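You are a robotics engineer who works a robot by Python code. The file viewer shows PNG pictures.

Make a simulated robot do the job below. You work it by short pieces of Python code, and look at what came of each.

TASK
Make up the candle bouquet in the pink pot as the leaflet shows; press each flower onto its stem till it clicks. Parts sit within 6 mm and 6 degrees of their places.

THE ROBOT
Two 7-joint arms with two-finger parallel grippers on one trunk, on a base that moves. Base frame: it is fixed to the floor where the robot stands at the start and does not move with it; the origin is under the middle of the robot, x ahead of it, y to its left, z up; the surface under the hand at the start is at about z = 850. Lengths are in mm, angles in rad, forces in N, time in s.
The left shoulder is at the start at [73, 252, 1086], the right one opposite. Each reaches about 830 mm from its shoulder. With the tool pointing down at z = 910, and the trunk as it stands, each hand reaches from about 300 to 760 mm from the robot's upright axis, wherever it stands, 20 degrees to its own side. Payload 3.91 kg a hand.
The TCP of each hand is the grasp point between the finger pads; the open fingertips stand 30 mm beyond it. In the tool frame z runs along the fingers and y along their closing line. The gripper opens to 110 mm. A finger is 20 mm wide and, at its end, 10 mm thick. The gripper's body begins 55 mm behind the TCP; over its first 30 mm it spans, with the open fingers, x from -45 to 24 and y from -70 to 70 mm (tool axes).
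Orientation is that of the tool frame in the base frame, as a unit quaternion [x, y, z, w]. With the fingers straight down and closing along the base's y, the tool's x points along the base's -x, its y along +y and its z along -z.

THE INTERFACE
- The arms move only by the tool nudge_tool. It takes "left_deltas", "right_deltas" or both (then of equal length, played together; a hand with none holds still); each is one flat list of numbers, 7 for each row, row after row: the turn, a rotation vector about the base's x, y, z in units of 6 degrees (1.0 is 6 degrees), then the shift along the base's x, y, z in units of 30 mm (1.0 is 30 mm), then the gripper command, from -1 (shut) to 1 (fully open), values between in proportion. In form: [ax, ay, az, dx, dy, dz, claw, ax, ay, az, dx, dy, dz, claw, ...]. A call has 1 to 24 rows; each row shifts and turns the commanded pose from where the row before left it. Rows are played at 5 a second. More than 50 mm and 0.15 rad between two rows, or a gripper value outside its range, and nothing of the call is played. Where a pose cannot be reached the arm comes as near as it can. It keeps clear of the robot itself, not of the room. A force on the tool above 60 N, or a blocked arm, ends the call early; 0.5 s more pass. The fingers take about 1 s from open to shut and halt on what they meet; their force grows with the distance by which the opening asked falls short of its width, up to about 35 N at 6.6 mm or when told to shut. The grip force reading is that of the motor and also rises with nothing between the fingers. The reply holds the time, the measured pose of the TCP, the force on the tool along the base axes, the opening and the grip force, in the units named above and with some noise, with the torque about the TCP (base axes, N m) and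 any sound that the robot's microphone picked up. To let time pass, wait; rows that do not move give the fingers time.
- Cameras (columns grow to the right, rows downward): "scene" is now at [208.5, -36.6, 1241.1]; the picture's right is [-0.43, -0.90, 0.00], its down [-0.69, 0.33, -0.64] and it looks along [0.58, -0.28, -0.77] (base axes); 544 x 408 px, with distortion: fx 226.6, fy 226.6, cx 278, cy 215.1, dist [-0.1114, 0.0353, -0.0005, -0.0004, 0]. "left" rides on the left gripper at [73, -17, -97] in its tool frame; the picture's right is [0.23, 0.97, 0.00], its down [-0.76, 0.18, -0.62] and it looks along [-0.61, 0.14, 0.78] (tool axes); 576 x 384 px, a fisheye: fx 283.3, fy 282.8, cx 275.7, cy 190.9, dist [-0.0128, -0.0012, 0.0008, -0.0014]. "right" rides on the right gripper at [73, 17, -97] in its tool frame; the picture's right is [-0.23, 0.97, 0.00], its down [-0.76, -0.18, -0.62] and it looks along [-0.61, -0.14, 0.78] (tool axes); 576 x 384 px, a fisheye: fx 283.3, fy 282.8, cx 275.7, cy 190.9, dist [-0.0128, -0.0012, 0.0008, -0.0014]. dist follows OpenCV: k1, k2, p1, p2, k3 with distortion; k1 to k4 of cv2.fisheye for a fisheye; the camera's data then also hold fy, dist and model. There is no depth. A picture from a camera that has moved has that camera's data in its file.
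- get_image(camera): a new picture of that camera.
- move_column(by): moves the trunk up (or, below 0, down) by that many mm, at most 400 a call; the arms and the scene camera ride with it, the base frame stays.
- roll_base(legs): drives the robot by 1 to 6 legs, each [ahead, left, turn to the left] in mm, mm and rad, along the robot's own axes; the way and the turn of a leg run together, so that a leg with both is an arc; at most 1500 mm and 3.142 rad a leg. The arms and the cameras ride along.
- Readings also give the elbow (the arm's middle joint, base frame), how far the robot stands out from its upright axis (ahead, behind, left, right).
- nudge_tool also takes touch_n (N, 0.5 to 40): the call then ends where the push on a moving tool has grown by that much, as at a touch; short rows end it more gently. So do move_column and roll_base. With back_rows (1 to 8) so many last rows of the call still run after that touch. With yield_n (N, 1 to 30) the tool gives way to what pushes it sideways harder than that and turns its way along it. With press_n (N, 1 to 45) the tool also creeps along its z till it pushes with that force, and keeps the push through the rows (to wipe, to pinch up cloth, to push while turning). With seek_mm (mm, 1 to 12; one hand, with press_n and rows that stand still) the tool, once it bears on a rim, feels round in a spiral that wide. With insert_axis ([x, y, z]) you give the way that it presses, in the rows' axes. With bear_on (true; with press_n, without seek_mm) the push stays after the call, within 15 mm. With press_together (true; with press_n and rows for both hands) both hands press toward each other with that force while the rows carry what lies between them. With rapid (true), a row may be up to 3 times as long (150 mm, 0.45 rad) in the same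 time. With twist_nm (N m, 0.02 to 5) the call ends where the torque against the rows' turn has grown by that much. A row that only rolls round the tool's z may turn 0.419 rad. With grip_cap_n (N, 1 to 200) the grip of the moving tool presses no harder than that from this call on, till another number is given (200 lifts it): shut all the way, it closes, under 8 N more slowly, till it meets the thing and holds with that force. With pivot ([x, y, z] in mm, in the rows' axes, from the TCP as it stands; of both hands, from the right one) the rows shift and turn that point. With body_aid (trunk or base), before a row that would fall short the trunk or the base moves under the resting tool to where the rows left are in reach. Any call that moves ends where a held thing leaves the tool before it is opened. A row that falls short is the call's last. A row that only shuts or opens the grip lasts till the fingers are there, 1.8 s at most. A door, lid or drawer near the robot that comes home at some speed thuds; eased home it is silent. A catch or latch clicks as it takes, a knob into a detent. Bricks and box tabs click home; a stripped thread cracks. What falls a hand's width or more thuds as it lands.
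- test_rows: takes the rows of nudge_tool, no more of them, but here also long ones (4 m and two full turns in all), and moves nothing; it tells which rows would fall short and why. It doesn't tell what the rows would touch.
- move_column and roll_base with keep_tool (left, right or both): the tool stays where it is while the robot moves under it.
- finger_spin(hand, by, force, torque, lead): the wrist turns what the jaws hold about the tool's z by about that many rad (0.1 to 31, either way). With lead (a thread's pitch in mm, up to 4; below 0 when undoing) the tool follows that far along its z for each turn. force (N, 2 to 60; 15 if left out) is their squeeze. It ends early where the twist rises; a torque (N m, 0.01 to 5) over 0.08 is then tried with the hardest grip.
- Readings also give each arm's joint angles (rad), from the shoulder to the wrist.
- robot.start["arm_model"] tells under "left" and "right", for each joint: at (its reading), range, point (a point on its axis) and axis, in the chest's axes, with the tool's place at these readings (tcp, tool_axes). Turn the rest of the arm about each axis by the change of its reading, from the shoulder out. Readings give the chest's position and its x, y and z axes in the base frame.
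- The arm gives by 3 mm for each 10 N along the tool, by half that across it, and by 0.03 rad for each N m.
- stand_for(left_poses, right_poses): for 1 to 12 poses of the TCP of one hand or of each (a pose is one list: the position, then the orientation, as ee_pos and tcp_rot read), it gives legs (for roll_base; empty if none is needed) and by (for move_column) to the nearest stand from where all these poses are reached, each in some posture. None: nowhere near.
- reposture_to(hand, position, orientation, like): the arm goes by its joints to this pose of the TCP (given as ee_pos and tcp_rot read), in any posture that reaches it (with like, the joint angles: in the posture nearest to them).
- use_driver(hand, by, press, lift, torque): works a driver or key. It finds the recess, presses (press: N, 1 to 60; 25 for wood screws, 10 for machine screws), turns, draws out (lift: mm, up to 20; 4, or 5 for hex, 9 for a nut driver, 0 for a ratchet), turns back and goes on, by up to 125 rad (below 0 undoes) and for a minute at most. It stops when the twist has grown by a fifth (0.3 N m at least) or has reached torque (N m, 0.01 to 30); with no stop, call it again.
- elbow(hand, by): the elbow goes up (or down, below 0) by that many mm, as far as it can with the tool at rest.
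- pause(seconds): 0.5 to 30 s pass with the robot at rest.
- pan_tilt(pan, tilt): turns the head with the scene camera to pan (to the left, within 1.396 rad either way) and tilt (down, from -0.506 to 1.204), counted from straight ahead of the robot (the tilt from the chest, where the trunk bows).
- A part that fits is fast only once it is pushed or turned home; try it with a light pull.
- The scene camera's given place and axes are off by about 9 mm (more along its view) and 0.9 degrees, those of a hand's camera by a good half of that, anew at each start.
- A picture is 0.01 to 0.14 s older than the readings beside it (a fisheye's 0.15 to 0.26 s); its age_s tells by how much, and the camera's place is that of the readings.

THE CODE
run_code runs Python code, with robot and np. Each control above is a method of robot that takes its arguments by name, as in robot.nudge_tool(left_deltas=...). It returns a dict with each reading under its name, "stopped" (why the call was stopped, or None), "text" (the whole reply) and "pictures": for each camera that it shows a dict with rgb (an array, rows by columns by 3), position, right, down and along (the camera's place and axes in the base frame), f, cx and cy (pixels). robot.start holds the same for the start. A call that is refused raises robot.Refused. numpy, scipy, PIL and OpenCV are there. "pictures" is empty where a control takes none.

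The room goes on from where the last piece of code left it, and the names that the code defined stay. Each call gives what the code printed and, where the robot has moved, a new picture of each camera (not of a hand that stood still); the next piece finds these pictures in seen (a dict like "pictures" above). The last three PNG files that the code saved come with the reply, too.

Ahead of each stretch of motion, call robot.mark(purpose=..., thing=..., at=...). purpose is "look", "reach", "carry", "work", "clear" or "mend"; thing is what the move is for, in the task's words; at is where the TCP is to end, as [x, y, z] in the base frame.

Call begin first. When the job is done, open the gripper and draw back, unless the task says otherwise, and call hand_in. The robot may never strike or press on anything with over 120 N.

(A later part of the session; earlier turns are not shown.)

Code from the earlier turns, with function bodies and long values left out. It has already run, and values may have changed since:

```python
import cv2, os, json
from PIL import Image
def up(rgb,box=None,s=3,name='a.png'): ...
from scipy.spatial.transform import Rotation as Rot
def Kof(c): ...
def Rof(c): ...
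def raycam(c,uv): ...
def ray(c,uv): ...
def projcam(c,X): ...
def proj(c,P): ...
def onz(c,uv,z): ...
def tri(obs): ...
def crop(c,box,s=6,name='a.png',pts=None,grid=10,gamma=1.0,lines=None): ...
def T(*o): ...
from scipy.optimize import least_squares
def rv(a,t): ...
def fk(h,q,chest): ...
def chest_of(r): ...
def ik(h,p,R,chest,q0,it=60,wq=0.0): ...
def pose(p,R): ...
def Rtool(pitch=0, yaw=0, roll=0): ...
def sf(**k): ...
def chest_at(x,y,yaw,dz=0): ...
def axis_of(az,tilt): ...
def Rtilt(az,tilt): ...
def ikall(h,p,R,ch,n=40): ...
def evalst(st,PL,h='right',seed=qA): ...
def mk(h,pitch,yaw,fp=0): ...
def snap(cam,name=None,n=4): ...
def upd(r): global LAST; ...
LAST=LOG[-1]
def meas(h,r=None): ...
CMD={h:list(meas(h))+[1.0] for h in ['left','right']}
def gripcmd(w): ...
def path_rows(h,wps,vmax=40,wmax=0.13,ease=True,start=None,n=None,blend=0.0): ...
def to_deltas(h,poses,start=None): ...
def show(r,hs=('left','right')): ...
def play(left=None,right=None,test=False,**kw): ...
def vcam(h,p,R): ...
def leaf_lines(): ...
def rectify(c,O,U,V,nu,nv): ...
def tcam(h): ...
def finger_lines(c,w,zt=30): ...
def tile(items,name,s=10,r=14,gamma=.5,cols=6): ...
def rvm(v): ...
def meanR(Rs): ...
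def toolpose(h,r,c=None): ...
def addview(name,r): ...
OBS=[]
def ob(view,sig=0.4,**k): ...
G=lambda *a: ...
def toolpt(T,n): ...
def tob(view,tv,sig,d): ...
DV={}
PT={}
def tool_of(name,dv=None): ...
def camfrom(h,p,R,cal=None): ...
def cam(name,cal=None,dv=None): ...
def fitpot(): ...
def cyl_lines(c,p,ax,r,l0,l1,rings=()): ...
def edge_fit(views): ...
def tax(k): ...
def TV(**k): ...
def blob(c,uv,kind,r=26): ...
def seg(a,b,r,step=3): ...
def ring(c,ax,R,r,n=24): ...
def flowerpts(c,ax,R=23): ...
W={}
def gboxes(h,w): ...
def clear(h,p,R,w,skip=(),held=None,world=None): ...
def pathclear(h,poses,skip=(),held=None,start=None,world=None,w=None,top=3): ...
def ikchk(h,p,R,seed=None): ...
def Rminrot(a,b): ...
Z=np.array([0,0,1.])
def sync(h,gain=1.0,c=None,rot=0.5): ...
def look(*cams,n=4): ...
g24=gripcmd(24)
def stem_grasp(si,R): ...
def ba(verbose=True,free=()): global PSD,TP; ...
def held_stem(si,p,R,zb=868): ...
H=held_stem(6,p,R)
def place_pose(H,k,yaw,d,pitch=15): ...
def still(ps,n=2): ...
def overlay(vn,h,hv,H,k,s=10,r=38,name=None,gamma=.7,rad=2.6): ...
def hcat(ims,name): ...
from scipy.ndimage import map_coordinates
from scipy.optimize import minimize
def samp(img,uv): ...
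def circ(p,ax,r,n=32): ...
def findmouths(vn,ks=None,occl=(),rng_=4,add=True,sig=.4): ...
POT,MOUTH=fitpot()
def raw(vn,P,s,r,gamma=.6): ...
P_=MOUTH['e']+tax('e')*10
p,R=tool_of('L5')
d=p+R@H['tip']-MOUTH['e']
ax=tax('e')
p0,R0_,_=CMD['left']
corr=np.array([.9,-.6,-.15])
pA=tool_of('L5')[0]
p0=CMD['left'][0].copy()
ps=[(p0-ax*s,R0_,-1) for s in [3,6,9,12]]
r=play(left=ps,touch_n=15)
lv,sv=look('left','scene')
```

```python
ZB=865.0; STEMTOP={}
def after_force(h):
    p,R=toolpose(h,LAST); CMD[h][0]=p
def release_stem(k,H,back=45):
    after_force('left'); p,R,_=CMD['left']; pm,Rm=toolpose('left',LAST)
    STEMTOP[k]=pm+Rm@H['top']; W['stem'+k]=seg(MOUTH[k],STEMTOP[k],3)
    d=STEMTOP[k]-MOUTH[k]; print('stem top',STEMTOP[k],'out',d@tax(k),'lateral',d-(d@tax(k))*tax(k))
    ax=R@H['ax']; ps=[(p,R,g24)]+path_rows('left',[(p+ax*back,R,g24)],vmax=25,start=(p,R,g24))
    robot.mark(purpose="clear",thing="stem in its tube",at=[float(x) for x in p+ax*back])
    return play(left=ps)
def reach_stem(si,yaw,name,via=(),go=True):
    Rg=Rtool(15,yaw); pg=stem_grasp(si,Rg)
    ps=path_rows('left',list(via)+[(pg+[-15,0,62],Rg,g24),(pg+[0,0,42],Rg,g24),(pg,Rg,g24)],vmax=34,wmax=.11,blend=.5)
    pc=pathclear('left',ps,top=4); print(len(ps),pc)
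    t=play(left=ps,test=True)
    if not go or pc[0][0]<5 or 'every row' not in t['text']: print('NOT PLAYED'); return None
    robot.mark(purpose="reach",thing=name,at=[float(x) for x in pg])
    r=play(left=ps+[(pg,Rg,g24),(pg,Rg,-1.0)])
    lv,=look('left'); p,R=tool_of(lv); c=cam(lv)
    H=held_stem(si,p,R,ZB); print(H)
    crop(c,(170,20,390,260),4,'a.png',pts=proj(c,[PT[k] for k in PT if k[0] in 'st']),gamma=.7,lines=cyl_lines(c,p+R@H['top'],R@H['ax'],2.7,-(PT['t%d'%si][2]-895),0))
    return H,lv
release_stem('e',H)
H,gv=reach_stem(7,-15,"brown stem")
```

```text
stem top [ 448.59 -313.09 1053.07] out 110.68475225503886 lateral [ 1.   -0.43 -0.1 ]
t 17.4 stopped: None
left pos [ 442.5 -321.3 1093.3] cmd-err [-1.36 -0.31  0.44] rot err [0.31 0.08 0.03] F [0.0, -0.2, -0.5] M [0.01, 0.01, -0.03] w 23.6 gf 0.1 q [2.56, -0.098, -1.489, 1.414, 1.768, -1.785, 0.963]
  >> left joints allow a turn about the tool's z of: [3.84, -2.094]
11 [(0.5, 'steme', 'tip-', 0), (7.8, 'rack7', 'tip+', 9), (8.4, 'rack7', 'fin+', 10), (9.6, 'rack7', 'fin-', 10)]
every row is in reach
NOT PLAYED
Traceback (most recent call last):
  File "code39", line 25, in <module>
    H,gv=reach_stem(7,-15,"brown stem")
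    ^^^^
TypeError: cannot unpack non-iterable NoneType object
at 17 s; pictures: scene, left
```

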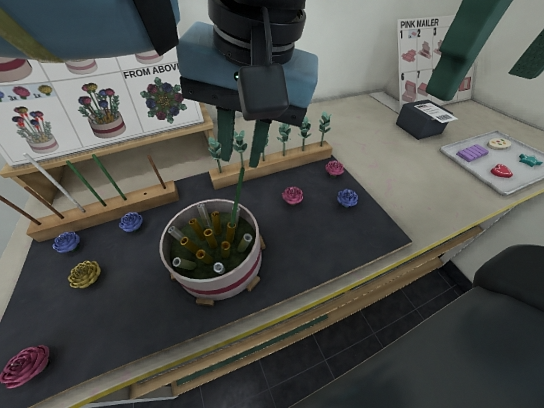

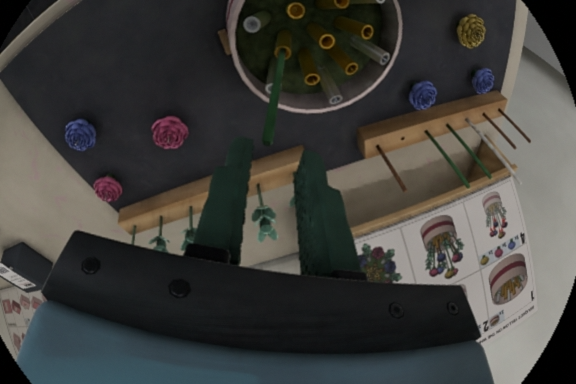

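```python
look('left','scene')
def level_via(si,dist=70,up=6):
    p,R,g=CMD['left']; d=PT['t%d'%si]-p; d[2]=0; d/=np.linalg.norm(d)
    return [(p+d*dist+[0,0,up],rvm(.25*Rot.from_matrix(Rtool(15,-15)@R.T).as_rotvec())@R,g)]
H,gv=reach_stem(7,-15,"brown stem",via=level_via(7))
```

```text
views ['L7', 'S7']
11 [(5.2, 'steme', 'tip-', 0), (7.8, 'rack7', 'tip+', 9), (8.4, 'rack7', 'fin+', 10), (9.6, 'rack7', 'fin-', 10)]
every row is in reach
t 20.5 stopped: None
left pos [ 654.9 -183.   974.4] cmd-err [ 1.29 -0.35 -2.02] rot err [ 0.21 -0.1   0.08] F [0.2, 0.5, 0.0] M [-0.02, -0.02, -0.03] w 4.8 gf 35.7 q [2.253, 0.201, -1.6, 1.138, 1.536, -1.431, 0.689]
  >> left joints allow a turn about the tool's z of: [3.665, -2.269]
views ['L8']
{'top': array([-3.59,  0.  , -4.53]), 'ax': array([-0.26,  0.  , -0.96]), 'tip': array([ 26.88,   0.  , 106.74])}
at 21 s; pictures: scene, left, a.png
```

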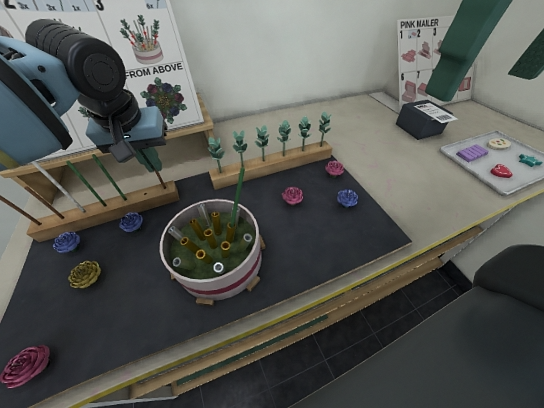

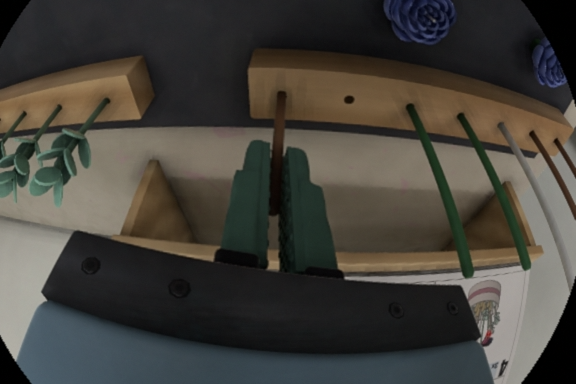

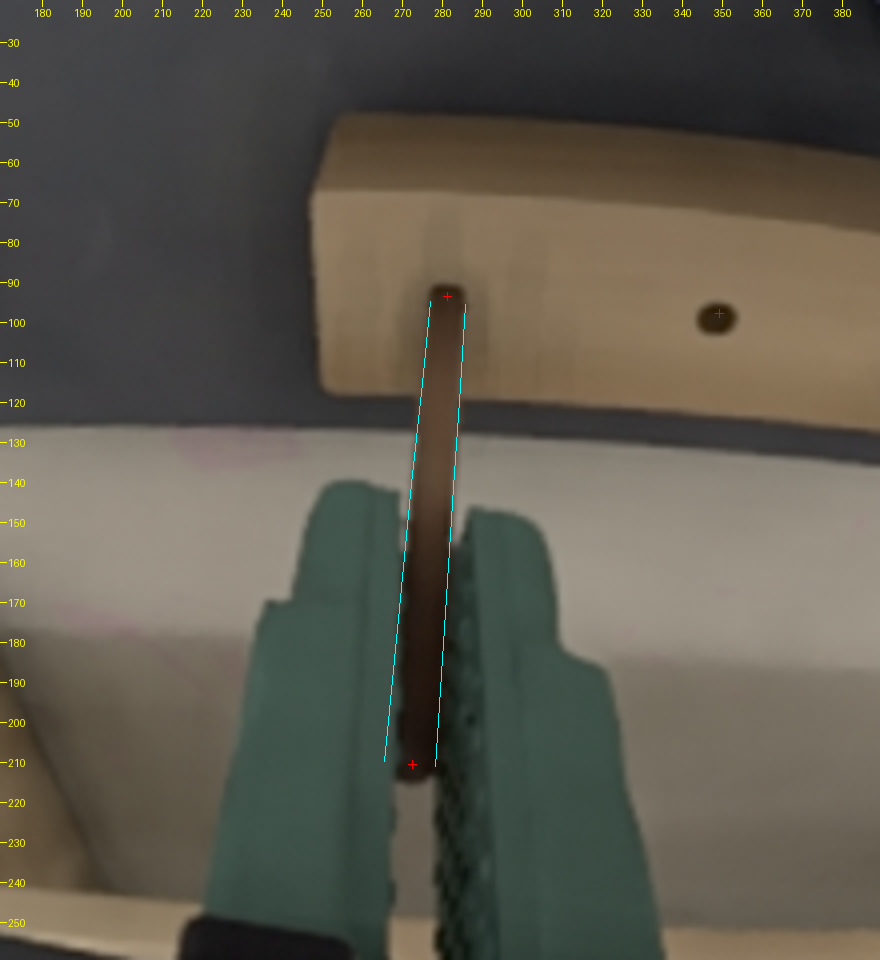

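```python
def fixview(vn,sig_scale=1.0):
    """pose of one view from its own marks, the landmarks fixed"""
    o=[x for x in OBS if x[0]==vn and (x[1] in MOUTH or x[1] in PT)]
    X=np.array([MOUTH.get(x[1],PT.get(x[1])) for x in o]); U=np.array([x[2] for x in o]); S=np.array([x[3] for x in o])[:,None]
    f=lambda d:np.r_[((proj(cam(vn,dv=d),X)-U)/S).ravel(),d/(np.array([.8,.8,.8,.09,.09,.09])*sig_scale)]
    s=least_squares(f,np.zeros(6),loss='soft_l1'); DV[vn]=s.x; return s.x
def carry_stem(si,k,yaw,H,name,vias=(),stand=10,go=True):
    W.pop('rack%d'%si,None)
    p,R,_=CMD['left']; off=toolpose('left',LAST)[0]-p
    p1,R1=place_pose(H,k,yaw,38); p2,_=place_pose(H,k,yaw,stand)
    wp=[(p+[0,0,52],R,-1),(p+[-35,-10,105],R,-1)]
    for v,u in vias:
        Rv=rvm(u*Rot.from_matrix(R1@R.T).as_rotvec())@R; wp.append((np.array(v)-Rv@H['tip'],Rv,-1))
    ps=path_rows('left',wp+[(p1,R1,-1),(p2,R1,-1)],vmax=34,wmax=.11,blend=.6)
    pc=pathclear('left',ps,skip=['racks','tube'+k],held=seg(H['top'],H['tip'],3),w=6,top=4); print(len(ps),pc)
    t=play(left=ps,test=True)
    if not go or pc[0][0]<6 or 'every row' not in t['text']: print('NOT PLAYED'); return None,None
    robot.mark(purpose="carry",thing=name,at=[float(x) for x in place_pose(H,k,yaw,-36)[0]])
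    play(left=still(ps))
    lv,sv=look('left','scene')
    return lv,sv
def check_stem(lv,sv,k,H,occl=''):
    findmouths(lv,occl=k+occl+''.join(STEMTOP)); print('dv',fixview(lv))
    p,R=tool_of(lv); d=p+R@H['tip']-MOUTH[k]; ax=tax(k); lat=d-(d@ax)*ax
    print('along',d@ax,'lateral',lat,'axis err deg',np.degrees(np.cross(R@H['ax'],ax)))
    P_=MOUTH[k]+ax*6
    a=np.hstack([np.array(i) for i in [overlay(lv,'left',lv,H,k,s=14,r=20),overlay(sv,'left',lv,H,k,s=14,r=20)]]); b=np.hstack([np.array(raw(v,P_,14,20)) for v in (lv,sv)])
    Image.fromarray(np.vstack([a,b])).save('a.png'); return d@ax,lat
lv,sv=carry_stem(7,'f',-40,H,"brown stem into its tube")
al,lat=check_stem(lv,sv,'f',H)
```

```text
13 [(23.0, 'rack5', 'body', 0), (26.2, 'tubeE', 'held', 12), (26.8, 'tubeF', 'held', 12), (28.6, 'tubec', 'held', 8)]
every row is in reach
t 23.6 stopped: None
left pos [ 385.  -276.2 1062. ] cmd-err [-2.34  0.45 -0.02] rot err [ 0.05  0.19 -0.24] F [0.2, -0.3, -0.1] M [-0.01, 0.01, 0.01] w 4.9 gf 35.0 q [2.532, 0.133, -1.463, 1.99, 1.602, -1.614, 1.141]
  >> left joints allow a turn about the tool's z of: [4.014, -1.745]
views ['L9', 'S9']
L9 shift [-0.5 -0.5] {'o': (-0.8, -0.4), 'c': (-0.9, -0.4), 'b': (-0.7, -0.6), 'a': (-1.0, -0.7), 'd': (-0.6, -0.5), 'A': (-1.2, -0.7), 'F': (-0.5, -0.3), 'E': (-0.7, -0.6)}
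dv [ 0.23  0.36  0.65  0.02 -0.01  0.01]
along 10.635051503984428 lateral [-0.79  1.6   0.01] axis err deg [-0.03 -0.2  -0.03]
at 24 s; pictures: scene, left, a.png
```

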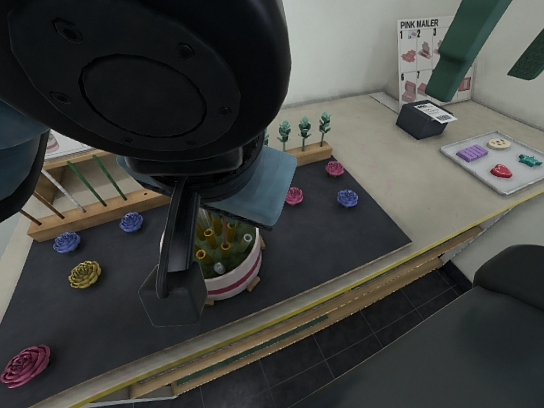

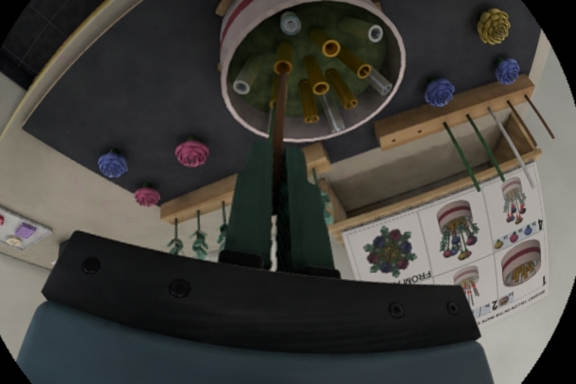

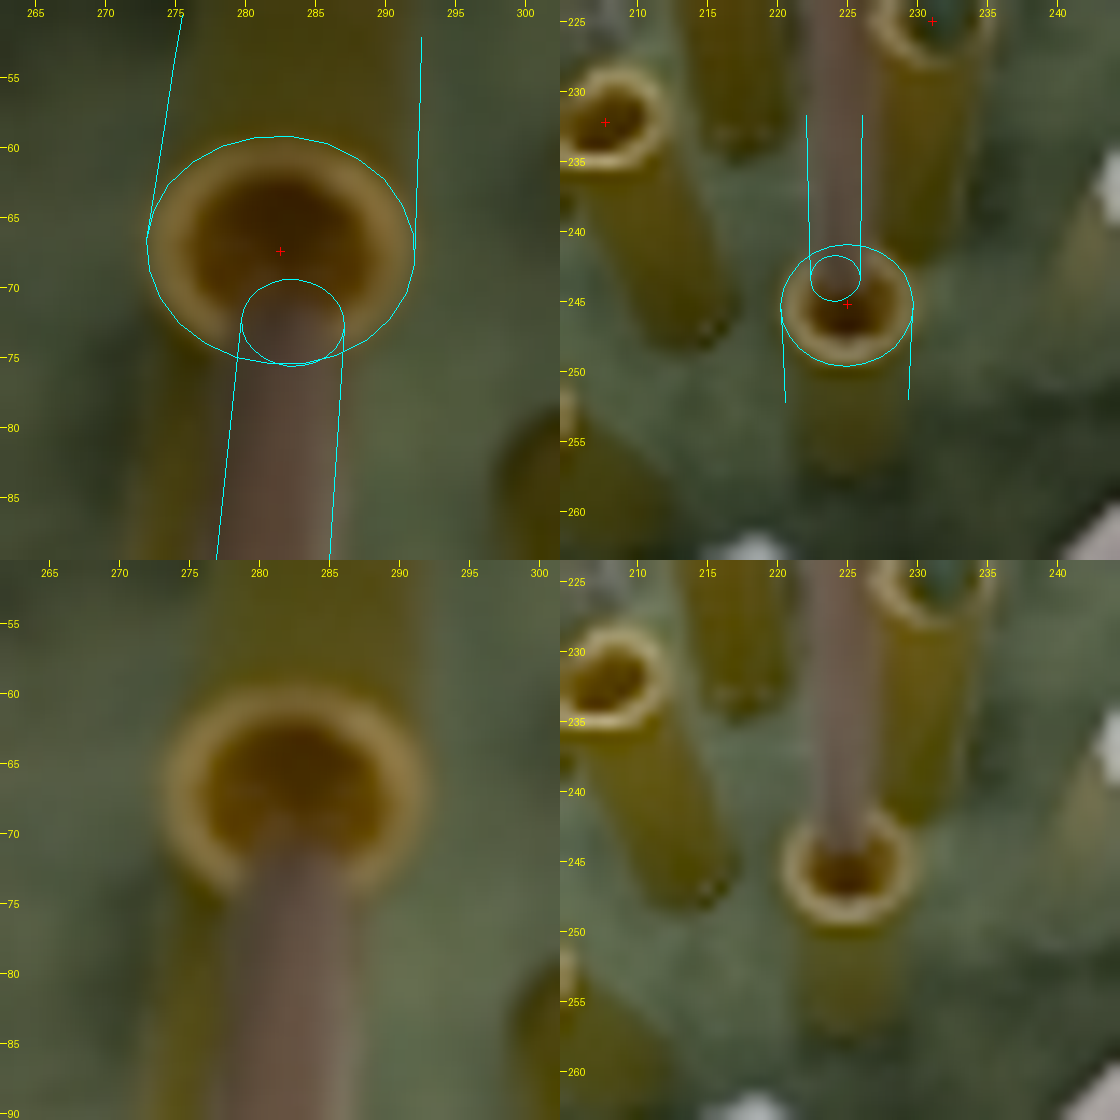

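```python
def insert_stem(k,H,lv,al,corr,name,touch=7):
    ax=tax(k); p0,R0_,_=CMD['left']; pA=toolpose('left',LAST)[0]; corr=np.array(corr,float); corr-=ax*(corr@ax)
    D=al+36
    ps=[(p0+corr-ax*s,R0_,-1) for s in [3,10,20,30,D-6,D,D+5,D+9]]
    robot.mark(purpose="work",thing=name,at=[float(x) for x in p0+corr-ax*D])
    r=play(left=ps,touch_n=touch)
    depth=(pA-toolpose('left',r)[0])@ax-al; print('depth',depth); return depth,r
depth,r=insert_stem('f',H,lv,al,[.8,-1.1,0],"push the brown stem down into its tube")
if depth>32 and r['stopped']: release_stem('f',H,back=50)
```

```text
t 26.4 stopped: stopped in row 8 (left hand): the force on the tool changed by as much as was asked; the commanded pose now lies on the row's line, as far along as the tool got
left pos [ 397.4 -271.5 1020.5] cmd-err [-3.23 -0.31 12.25] rot err [ 0.17  0.24 -0.11] F [-1.5, 1.4, 0.8] M [0.08, 0.1, 0.03] w 4.9 gf 35.3 q [2.457, 0.14, -1.534, 2.025, 1.503, -1.574, 1.164]
  >> left joints allow a turn about the tool's z of: [4.014, -1.92]
  >> stopped in row 8 (left hand): the force on the tool changed by as much as was asked; the commanded pose now lies on the row's line, as far along as the tool got
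depth 33.04727135627944
stem top [ 397.94 -273.88 1025.14] out 81.67490954409857 lateral [ 0.27 -0.3   0.03]
t 27.8 stopped: None
left pos [ 386.3 -279.1 1067.6] cmd-err [ 0.12 -1.43 -0.56] rot err [0.25 0.2  0.02] F [1.0, -0.7, -0.5] M [0.01, 0.02, 0.02] w 23.6 gf 0.0 q [2.525, 0.12, -1.44, 1.974, 1.602, -1.641, 1.136]
  >> left joints allow a turn about the tool's z of: [4.014, -1.745]
at 28 s; pictures: scene, left
```

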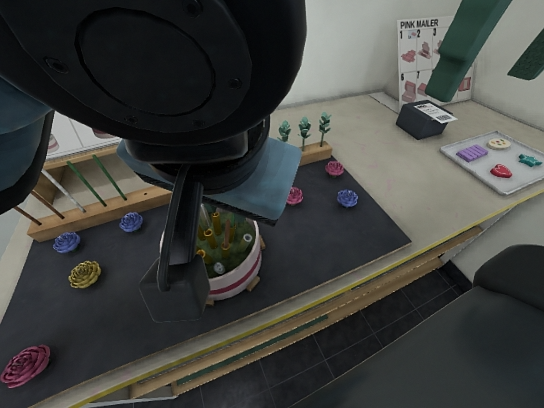

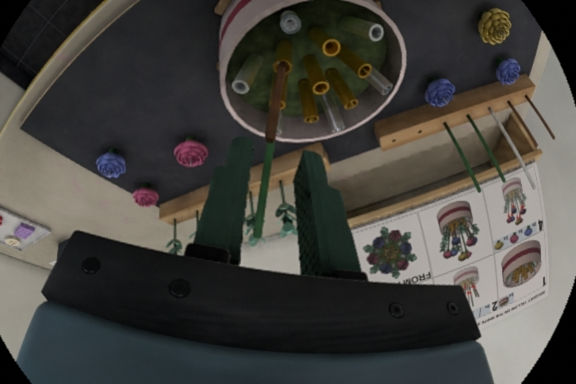

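```python
look('left')
res=reach_stem(1,5,"brown stem",via=level_via(1,90,12))
if res:
    H,gv=res; os.replace('a.png','g.png')
    if 3.5<LAST['left_grip_width']<6.5:
        lv,sv=carry_stem(1,'d',-25,H,"brown stem into its tube")
        if lv: al,lat=check_stem(lv,sv,'d',H)
```

```text
views ['L10']
17 [(8.5, 'rack1', 'tip+', 16), (8.6, 'rack1', 'fin+', 16), (8.8, 'stemf', 'tip-', 1), (9.1, 'rack2', 'fin-', 16)]
every row is in reach
t 32.1 stopped: None
left pos [663.4  78.2 975.2] cmd-err [-0.24 -0.2  -1.28] rot err [ 0.04 -0.07 -0.02] F [0.0, 1.9, -0.4] M [0.08, -0.02, -0.01] w 4.8 gf 35.0 q [2.239, 0.712, -1.585, 1.29, 1.484, -1.464, 0.67]
  >> left joints allow a turn about the tool's z of: [3.665, -2.269]
views ['L11']
{'top': array([-4.55,  0.  , -4.09]), 'ax': array([-0.27,  0.  , -0.96]), 'tip': array([ 26.45,   0.  , 107.09])}
17 [(12.6, 'rack3', 'body', 0), (18.1, 'rack2', 'fin-', 0), (25.9, 'rack2', 'tip-', 1), (26.2, 'tubeD', 'held', 16)]
every row is in reach
t 36.1 stopped: None
left pos [ 506.5 -281.2 1062.7] cmd-err [ 0.64  0.38 -0.56] rot err [-0.   -0.12 -0.18] F [-0.4, 0.6, 0.1] M [-0.01, -0.03, 0.01] w 4.7 gf 34.8 q [2.416, 0.01, -1.478, 1.26, 1.805, -1.763, 0.84]
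  >> left joints allow a turn about the tool's z of: [3.84, -2.443]
views ['L12', 'S12']
L12 shift [-2. -1.] {'o': (-1.8, -0.8), 'c': (-2.6, -1.0), 'b': (-2.3, -1.1), 'C': (-2.1, -1.0), 'B': (-1.9, -1.7), 'D': (-2.2, -1.0)}
dv [ 0.93  1.35  0.43  0.03 -0.02 -0.01]
along 10.799344796460282 lateral [ 1.58  1.77 -0.1 ] axis err deg [-0.    0.12  0.02]
at 36 s; pictures: scene, left, g.png, a.png
```

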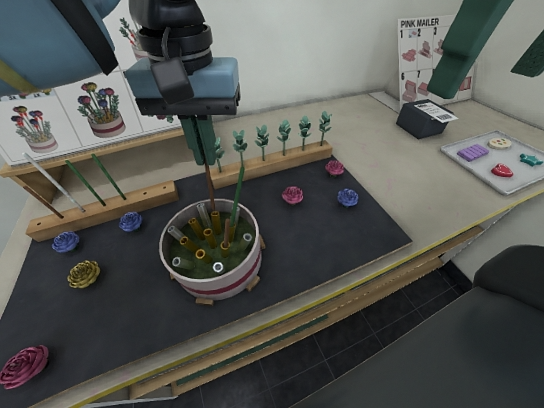

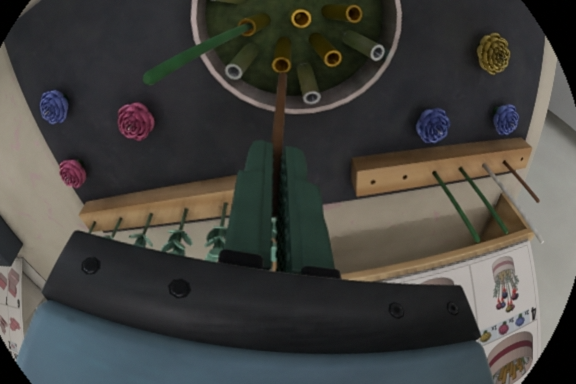

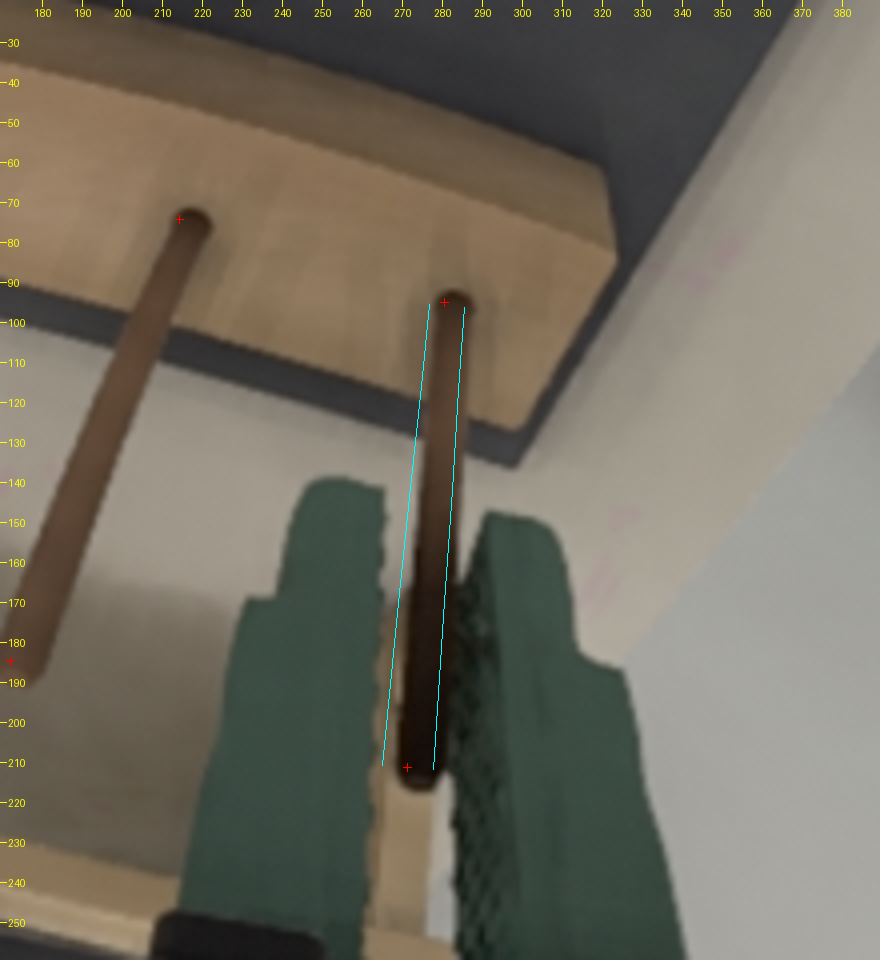

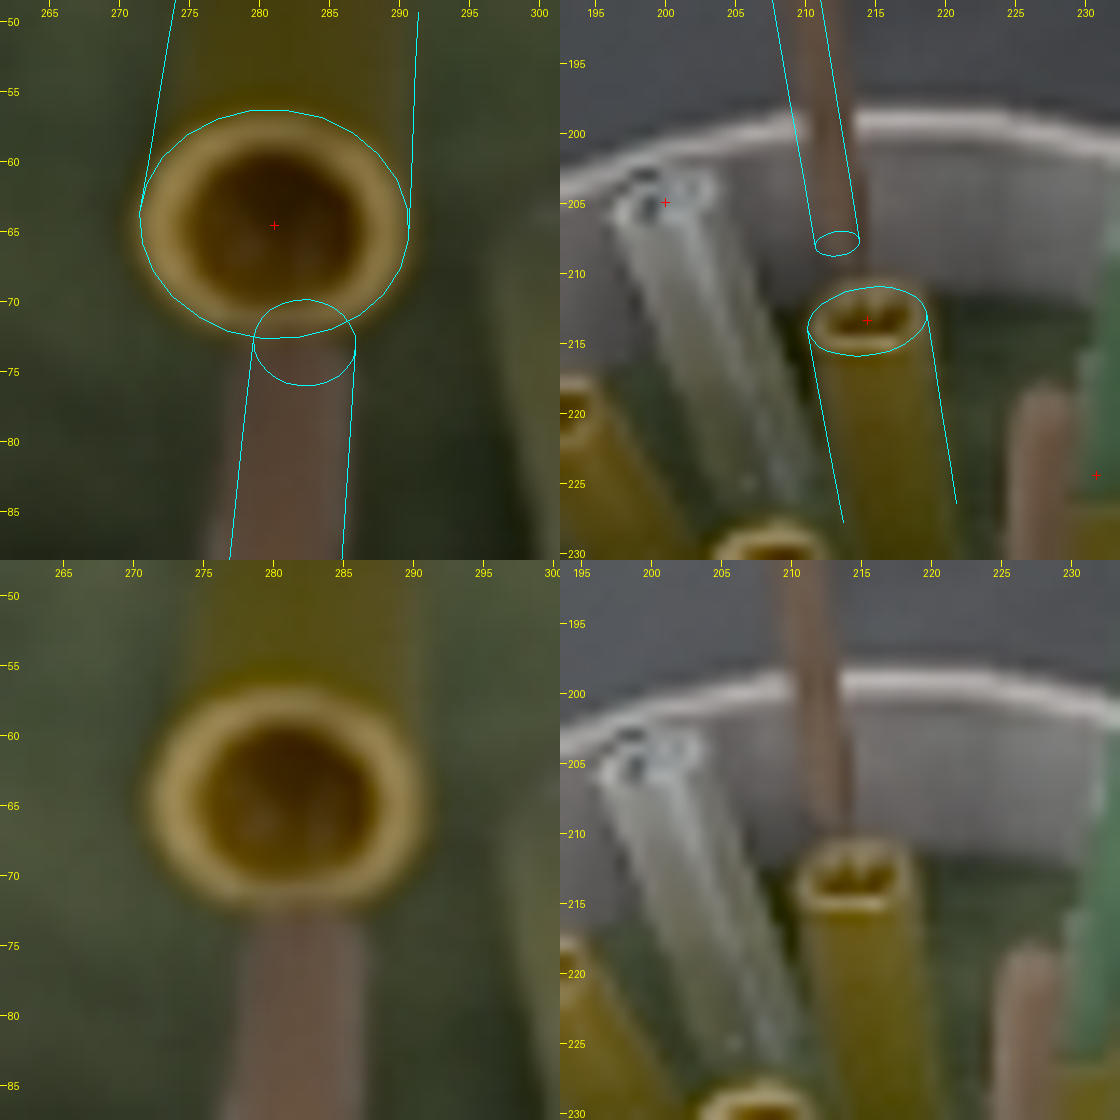

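```python
depth,r=insert_stem('d',H,lv,al,[-1.4,-1.2,0],"push the brown stem down into its tube")
if depth>31 and r['stopped']:
    release_stem('d',H,back=50); look('left')
    res=reach_stem(3,-5,"white stem",via=level_via(3,70,15))
    if res:
        H,gv=res; os.replace('a.png','g.png')
```

```text
t 38.9 stopped: stopped in row 8 (left hand): the force on the tool changed by as much as was asked; the commanded pose now lies on the row's line, as far along as the tool got
left pos [ 495.1 -276.7 1020.6] cmd-err [ 2.58 -1.46 11.18] rot err [-0.   -0.12 -0.18] F [0.0, -1.5, 0.2] M [-0.01, -0.02, -0.05] w 4.8 gf 35.0 q [2.344, 0.056, -1.503, 1.393, 1.756, -1.705, 0.913]
  >> left joints allow a turn about the tool's z of: [3.84, -2.094]
  >> stopped in row 8 (left hand): the force on the tool changed by as much as was asked; the commanded pose now lies on the row's line, as far along as the tool got
depth 33.71455025736007
stem top [ 499.16 -278.18 1024.54] out 80.89873156679711 lateral [-1.15 -0.61  0.17]
t 40.3 stopped: None
left pos [ 506.1 -283.5 1067.1] cmd-err [ 0.2  -0.58 -1.62] rot err [ 0.02 -0.01 -0.18] F [0.3, -0.5, -0.1] M [0.03, -0.02, -0.04] w 23.8 gf 0.1 q [2.405, 0.002, -1.45, 1.246, 1.785, -1.785, 0.84]
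  >> left joints allow a turn about the tool's z of: [3.84, -2.443]
views ['L13']
13 [(7.3, 'rack3', 'tip+', 11), (7.5, 'rack3', 'fin+', 12), (10.3, 'rack3', 'tip-', 12), (10.5, 'rack3', 'fin-', 12)]
every row is in reach
t 43.8 stopped: None
left pos [ 660.3   -8.3 1034.7] cmd-err [0.23 0.1  0.12] rot err [ 0.08 -0.19 -0.08] F [-0.1, 0.1, 0.4] M [0.07, -0.03, 0.0] w 4.8 gf 34.7 q [2.307, 0.55, -1.515, 1.251, 1.531, -1.566, 0.616]
  >> left joints allow a turn about the tool's z of: [3.491, -2.269]
views ['L14']
{'top': array([-3.67,  0.  , -2.39]), 'ax': array([-0.26,  0.  , -0.96]), 'tip': array([ 41.86,   0.  , 165.05])}
at 44 s; pictures: scene, left, g.png
```

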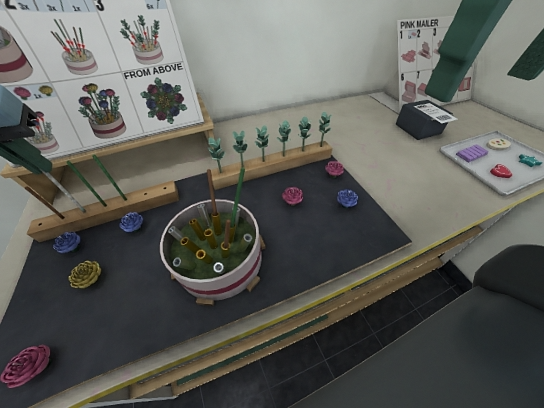

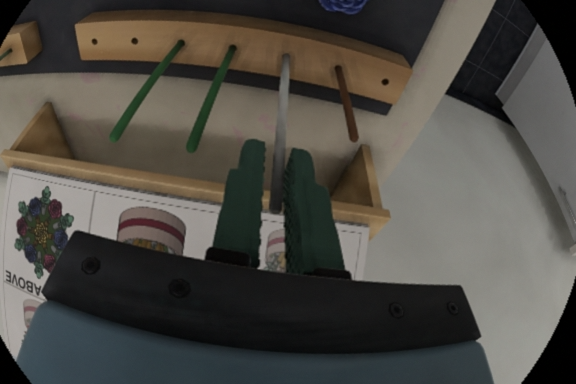

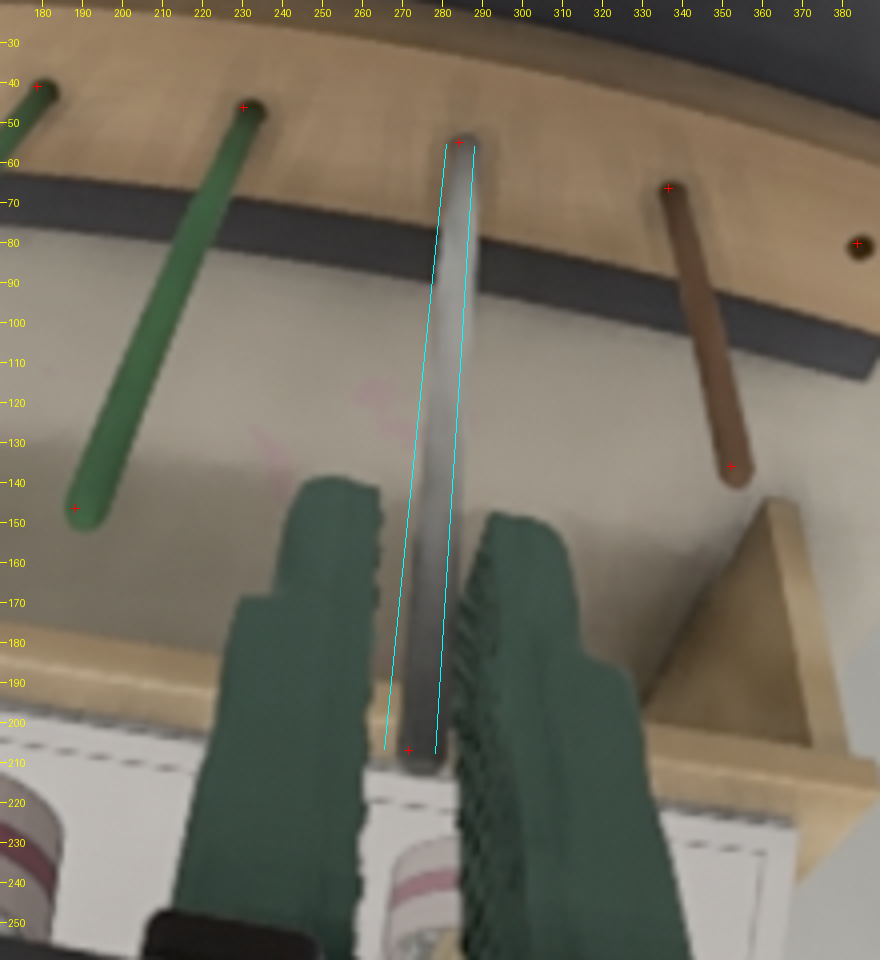

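```python
BIAS=np.array([0,-1.0,0])
def place_pose(H,k,yaw,d,pitch=15):
    R=Rminrot(Z,tax(k))@Rtool(pitch,yaw); R=Rminrot(R@H['ax'],tax(k))@R
    return MOUTH[k]+tax(k)*d-R@H['tip']+BIAS,R
lv,sv=carry_stem(3,'o',-30,H,"white stem into the middle tube")
if lv: al,lat=check_stem(lv,sv,'o',H)
```

```text
14 [(27.0, 'rack4', 'tip-', 0), (29.0, 'tubee', 'held', 13), (29.6, 'tubef', 'held', 13), (29.9, 'tubed', 'held', 13)]
every row is in reach
t 47.2 stopped: None
left pos [ 447.2 -246.7 1125.5] cmd-err [-0.53 -1.2  -2.03] rot err [-0.13  0.26 -0.07] F [-0.8, 0.1, -1.2] M [-0.02, 0.03, -0.01] w 4.8 gf 34.7 q [2.517, 0.243, -1.351, 1.696, 1.794, -1.67, 0.993]
  >> left joints allow a turn about the tool's z of: [4.014, -2.094]
views ['L15', 'S15']
L15 shift [-1.  0.] {'c': (-0.9, 0.1), 'b': (-1.1, 0.1), 'C': (-1.0, 0.1), 'B': (-0.8, -0.2), 'E': (-1.4, -0.0), 'D': (-1.0, 0.3)}
dv [ 0.32  0.81 -0.43  0.03 -0.01 -0.  ]
along 8.141290364881797 lateral [-0.54 -1.66  0.  ] axis err deg [ 0.15 -0.24  0.  ]
at 47 s; pictures: scene, left, a.png
```

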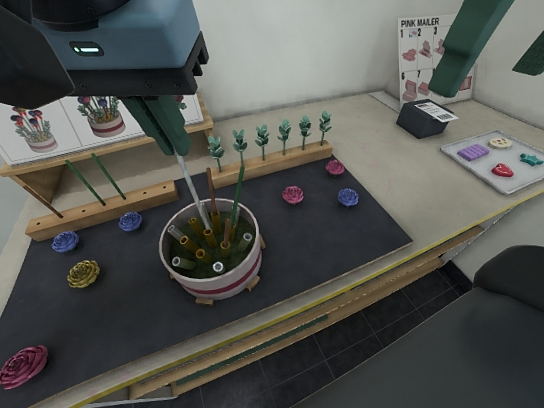

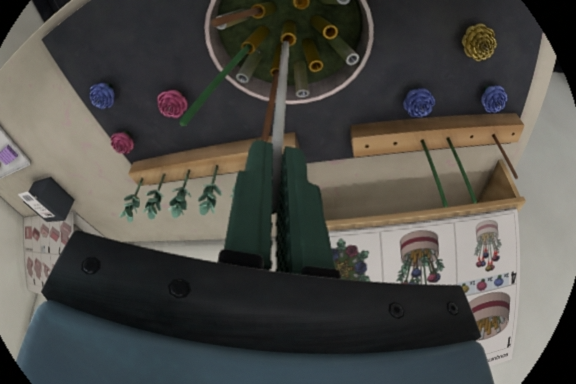

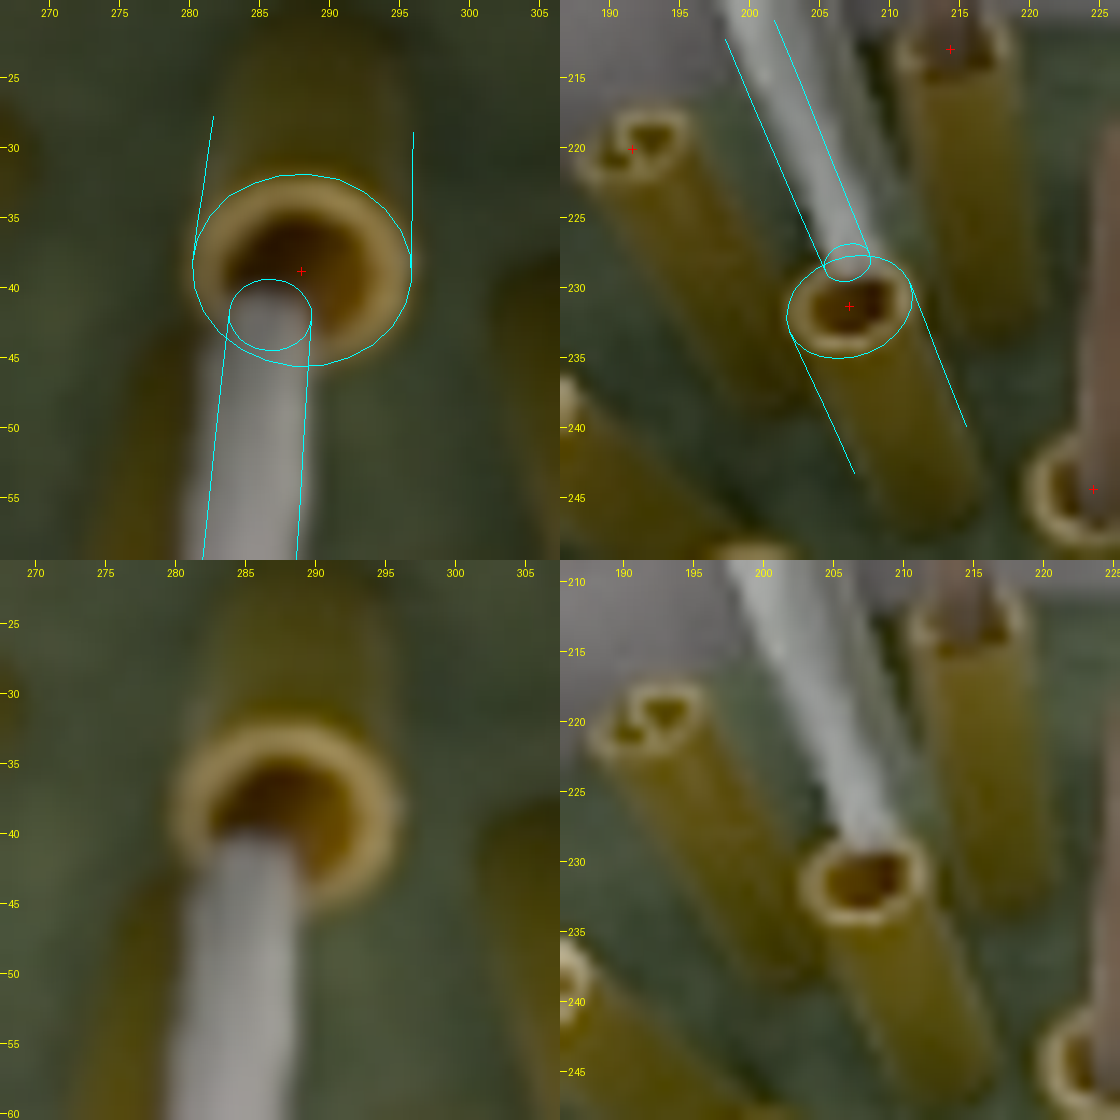

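```python
BIAS=np.array([0,-.3,0])
depth,r=insert_stem('o',H,lv,al,[.6,1.8,0],"push the white stem down into its tube")
if depth>31 and r['stopped']:
    release_stem('o',H,back=50); look('left')
    res=reach_stem(5,-10,"green stem",via=level_via(5,50,0))
    if res:
        H,gv=res; os.replace('a.png','g.png')
```

```text
t 50.0 stopped: stopped in row 8 (left hand): the force on the tool changed by as much as was asked; the commanded pose now lies on the row's line, as far along as the tool got
left pos [ 449.3 -244.5 1082.3] cmd-err [ 0.97 -0.8   7.91] rot err [ 0.03 -0.03 -0.06] F [-1.3, 0.5, 1.4] M [-0.06, 0.07, 0.01] w 4.8 gf 34.9 q [2.456, 0.264, -1.405, 1.782, 1.728, -1.606, 1.033]
  >> left joints allow a turn about the tool's z of: [4.014, -2.094]
  >> stopped in row 8 (left hand): the force on the tool changed by as much as was asked; the commanded pose now lies on the row's line, as far along as the tool got
depth 35.319645425769295
stem top [ 451.25 -246.21 1085.54] out 138.26163355651465 lateral [ 0.99 -0.25  0.  ]
t 51.5 stopped: None
left pos [ 447.9 -245.3 1130.9] cmd-err [-0.83 -0.55 -1.37] rot err [-0.07 -0.01 -0.18] F [-0.6, 0.2, -0.8] M [-0.01, 0.02, -0.03] w 24.0 gf 0.0 q [2.52, 0.239, -1.342, 1.688, 1.792, -1.684, 0.988]
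  >> left joints allow a turn about the tool's z of: [4.014, -2.094]
views ['L16']
11 [(7.9, 'rack5', 'tip+', 9), (8.3, 'rack5', 'fin+', 10), (9.7, 'rack5', 'fin-', 10), (9.7, 'rack5', 'tip-', 10)]
every row is in reach
t 54.6 stopped: None
left pos [ 656.2  -94.8 1007.1] cmd-err [-0.69  0.78  0.83] rot err [-0.24  0.37 -0.22] F [0.1, 0.0, 1.0] M [-0.03, 0.01, 0.03] w 5.0 gf 34.7 q [2.281, 0.398, -1.531, 1.237, 1.531, -1.518, 0.67]
  >> left joints allow a turn about the tool's z of: [3.665, -2.269]
views ['L17']
{'top': array([-4.86,  0.  , -2.72]), 'ax': array([-0.26,  0.  , -0.97]), 'tip': array([ 32.63,   0.  , 137.57])}
at 55 s; pictures: scene, left, g.png
```

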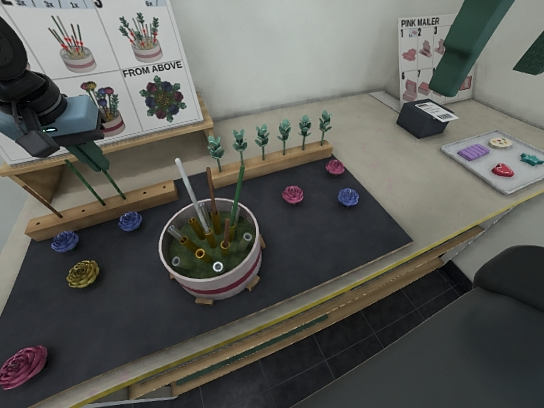

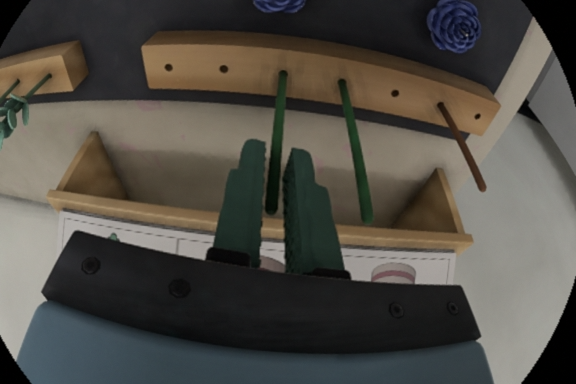

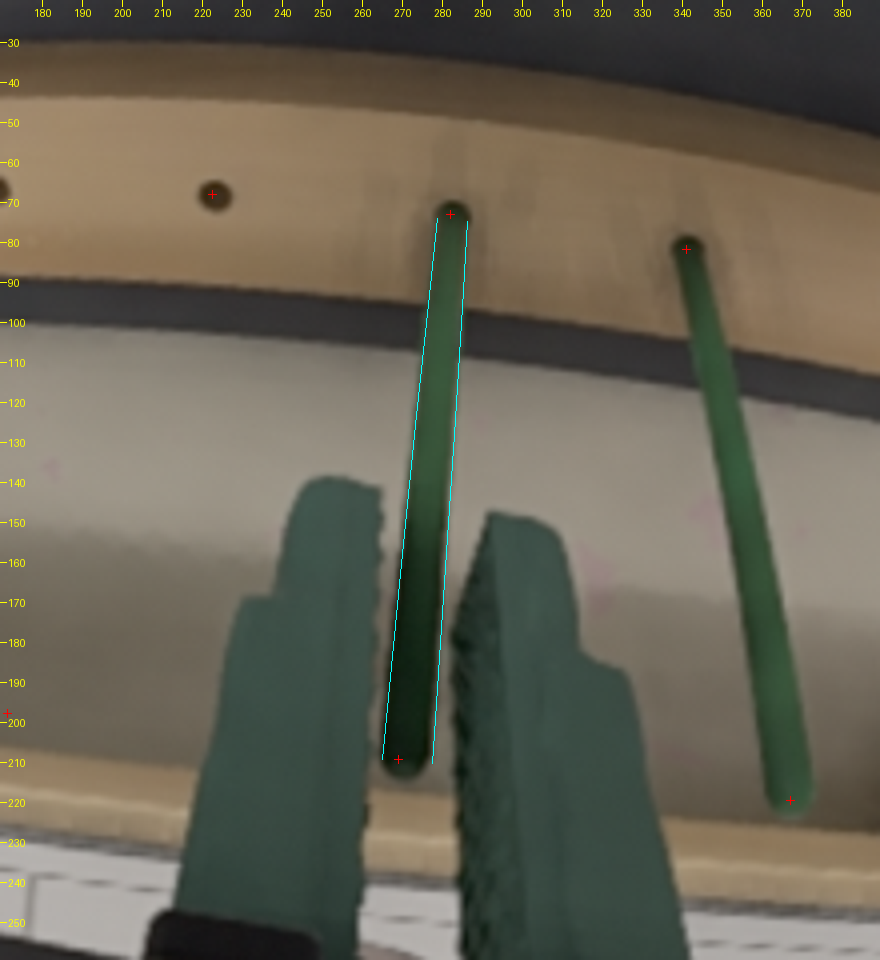

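```python
lv,sv=carry_stem(5,'a',-25,H,"green stem into its tube")
if lv: al,lat=check_stem(lv,sv,'a',H)
```

```text
14 [(20.0, 'rack4', 'fin+', 0), (26.0, 'tubeF', 'held', 13), (27.4, 'tubeA', 'held', 13), (27.9, 'rack4', 'tip+', 0)]
left hand would fall short: row 11, 12, 13 (row 11: the arm would meet the robot's body; short by 7.0 mm and 0.017 rad; the last pose is in reach with the trunk moved by 50.0 mm; with body_aid the robot looks for a place from which the rows are in reach)
NOT PLAYED
at 55 s; pictures: scene
```

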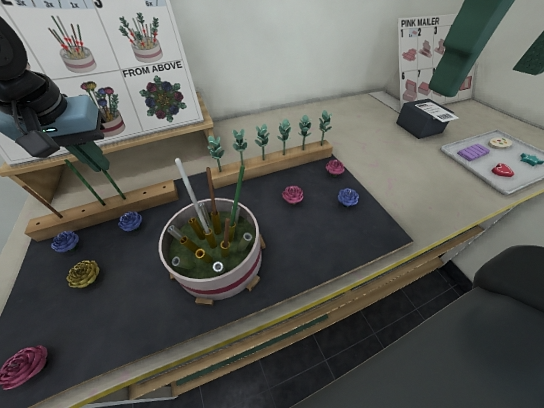

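```python
for yw in [-45,-60,-75]:
    print(yw,ikchk('left',*place_pose(H,'a',yw,38)),ikchk('left',*place_pose(H,'a',yw,-36)),clear('left',*place_pose(H,'a',yw,-36),24)[0]); carry_stem(5,'a',yw,H,"green stem into its tube",go=False)
```

```text
-45 err 0/0 margin 0.31 j4 q4 2.20 err 0/0 margin 0.25 j4 q4 2.27 (np.float64(31.061967232382457), 'stemf', 'tip-')
13 [(20.0, 'rack4', 'fin+', 0), (26.0, 'tubeF', 'held', 12), (27.4, 'tubeA', 'held', 12), (27.9, 'rack4', 'tip+', 0)]
left hand would fall short: row 11, 12 (row 11: the arm would meet the robot's body; short by 23.0 mm and 0.052 rad; the last pose is in reach with the trunk moved by 50.0 mm; with body_aid the robot looks for a place from which the rows are in reach)
NOT PLAYED
-60 err 0/0 margin 0.33 j4 q4 2.18 err 0/0 margin 0.26 j4 q4 2.25 (np.float64(34.48448730429408), 'stemf', 'tip-')
14 [(20.0, 'rack4', 'fin+', 0), (26.0, 'tubeF', 'held', 13), (27.4, 'tubeA', 'held', 13), (27.9, 'rack4', 'tip+', 0)]
left hand would fall short: row 12, 13 (row 12: the arm would meet the robot's body; short by 14.0 mm and 0.052 rad; the last pose is in reach with the trunk moved by 50.0 mm; with body_aid the robot looks for a place from which the rows are in reach)
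NOT PLAYED
-75 err 0/0 margin 0.36 j4 q4 2.15 err 0/0 margin 0.29 j4 q4 2.22 (np.float64(32.78097702303139), 'stemo', 'tip+')
16 [(20.0, 'rack4', 'fin+', 0), (26.0, 'tubeF', 'held', 15), (27.4, 'tubeA', 'held', 15), (27.9, 'rack4', 'tip+', 0)]
left hand would fall short: row 15 (row 15: the arm would meet the robot's body; short by 17.0 mm and 0.07 rad; another posture of the arm reaches the last pose; with body_aid the robot looks for a place from which the rows are in reach)
NOT PLAYED
at 55 s; pictures: scene
```

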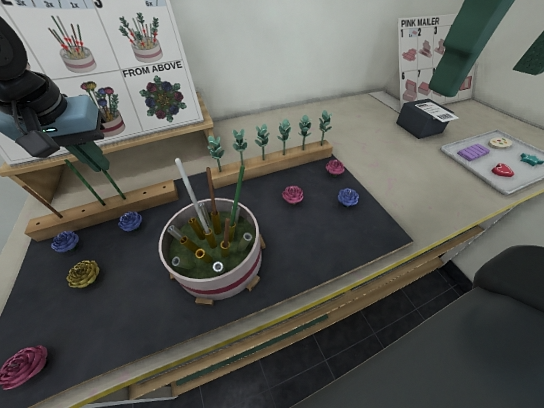

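```python
lv,sv=carry_stem(5,'c',-30,H,"green stem into its tube")
if lv: al,lat=check_stem(lv,sv,'c',H)
```

```text
10 [(20.0, 'rack4', 'fin+', 0), (26.3, 'tubeC', 'held', 9), (27.3, 'tubeB', 'held', 9), (27.9, 'rack4', 'tip+', 0)]
every row is in reach
t 57.1 stopped: None
left pos [ 515.1 -207.6 1093.1] cmd-err [0.01 0.78 0.06] rot err [-0.05  0.09  0.12] F [-0.6, 0.8, -0.2] M [-0.01, 0.0, -0.01] w 4.9 gf 34.7 q [2.358, 0.323, -1.342, 1.471, 1.873, -1.66, 0.742]
  >> left joints allow a turn about the tool's z of: [3.665, -2.618]
views ['L18', 'S18']
L18 shift [0.  0.5] {'C': (-0.5, 0.2), 'B': (-0.4, -0.2), 'D': (0.0, 0.3)}
dv [-0.02  0.27  0.04  0.01  0.   -0.02]
along 9.440995351259362 lateral [ 0.63  0.67 -0.23] axis err deg [ 0.09 -0.01 -0.02]
at 57 s; pictures: scene, left, a.png
```

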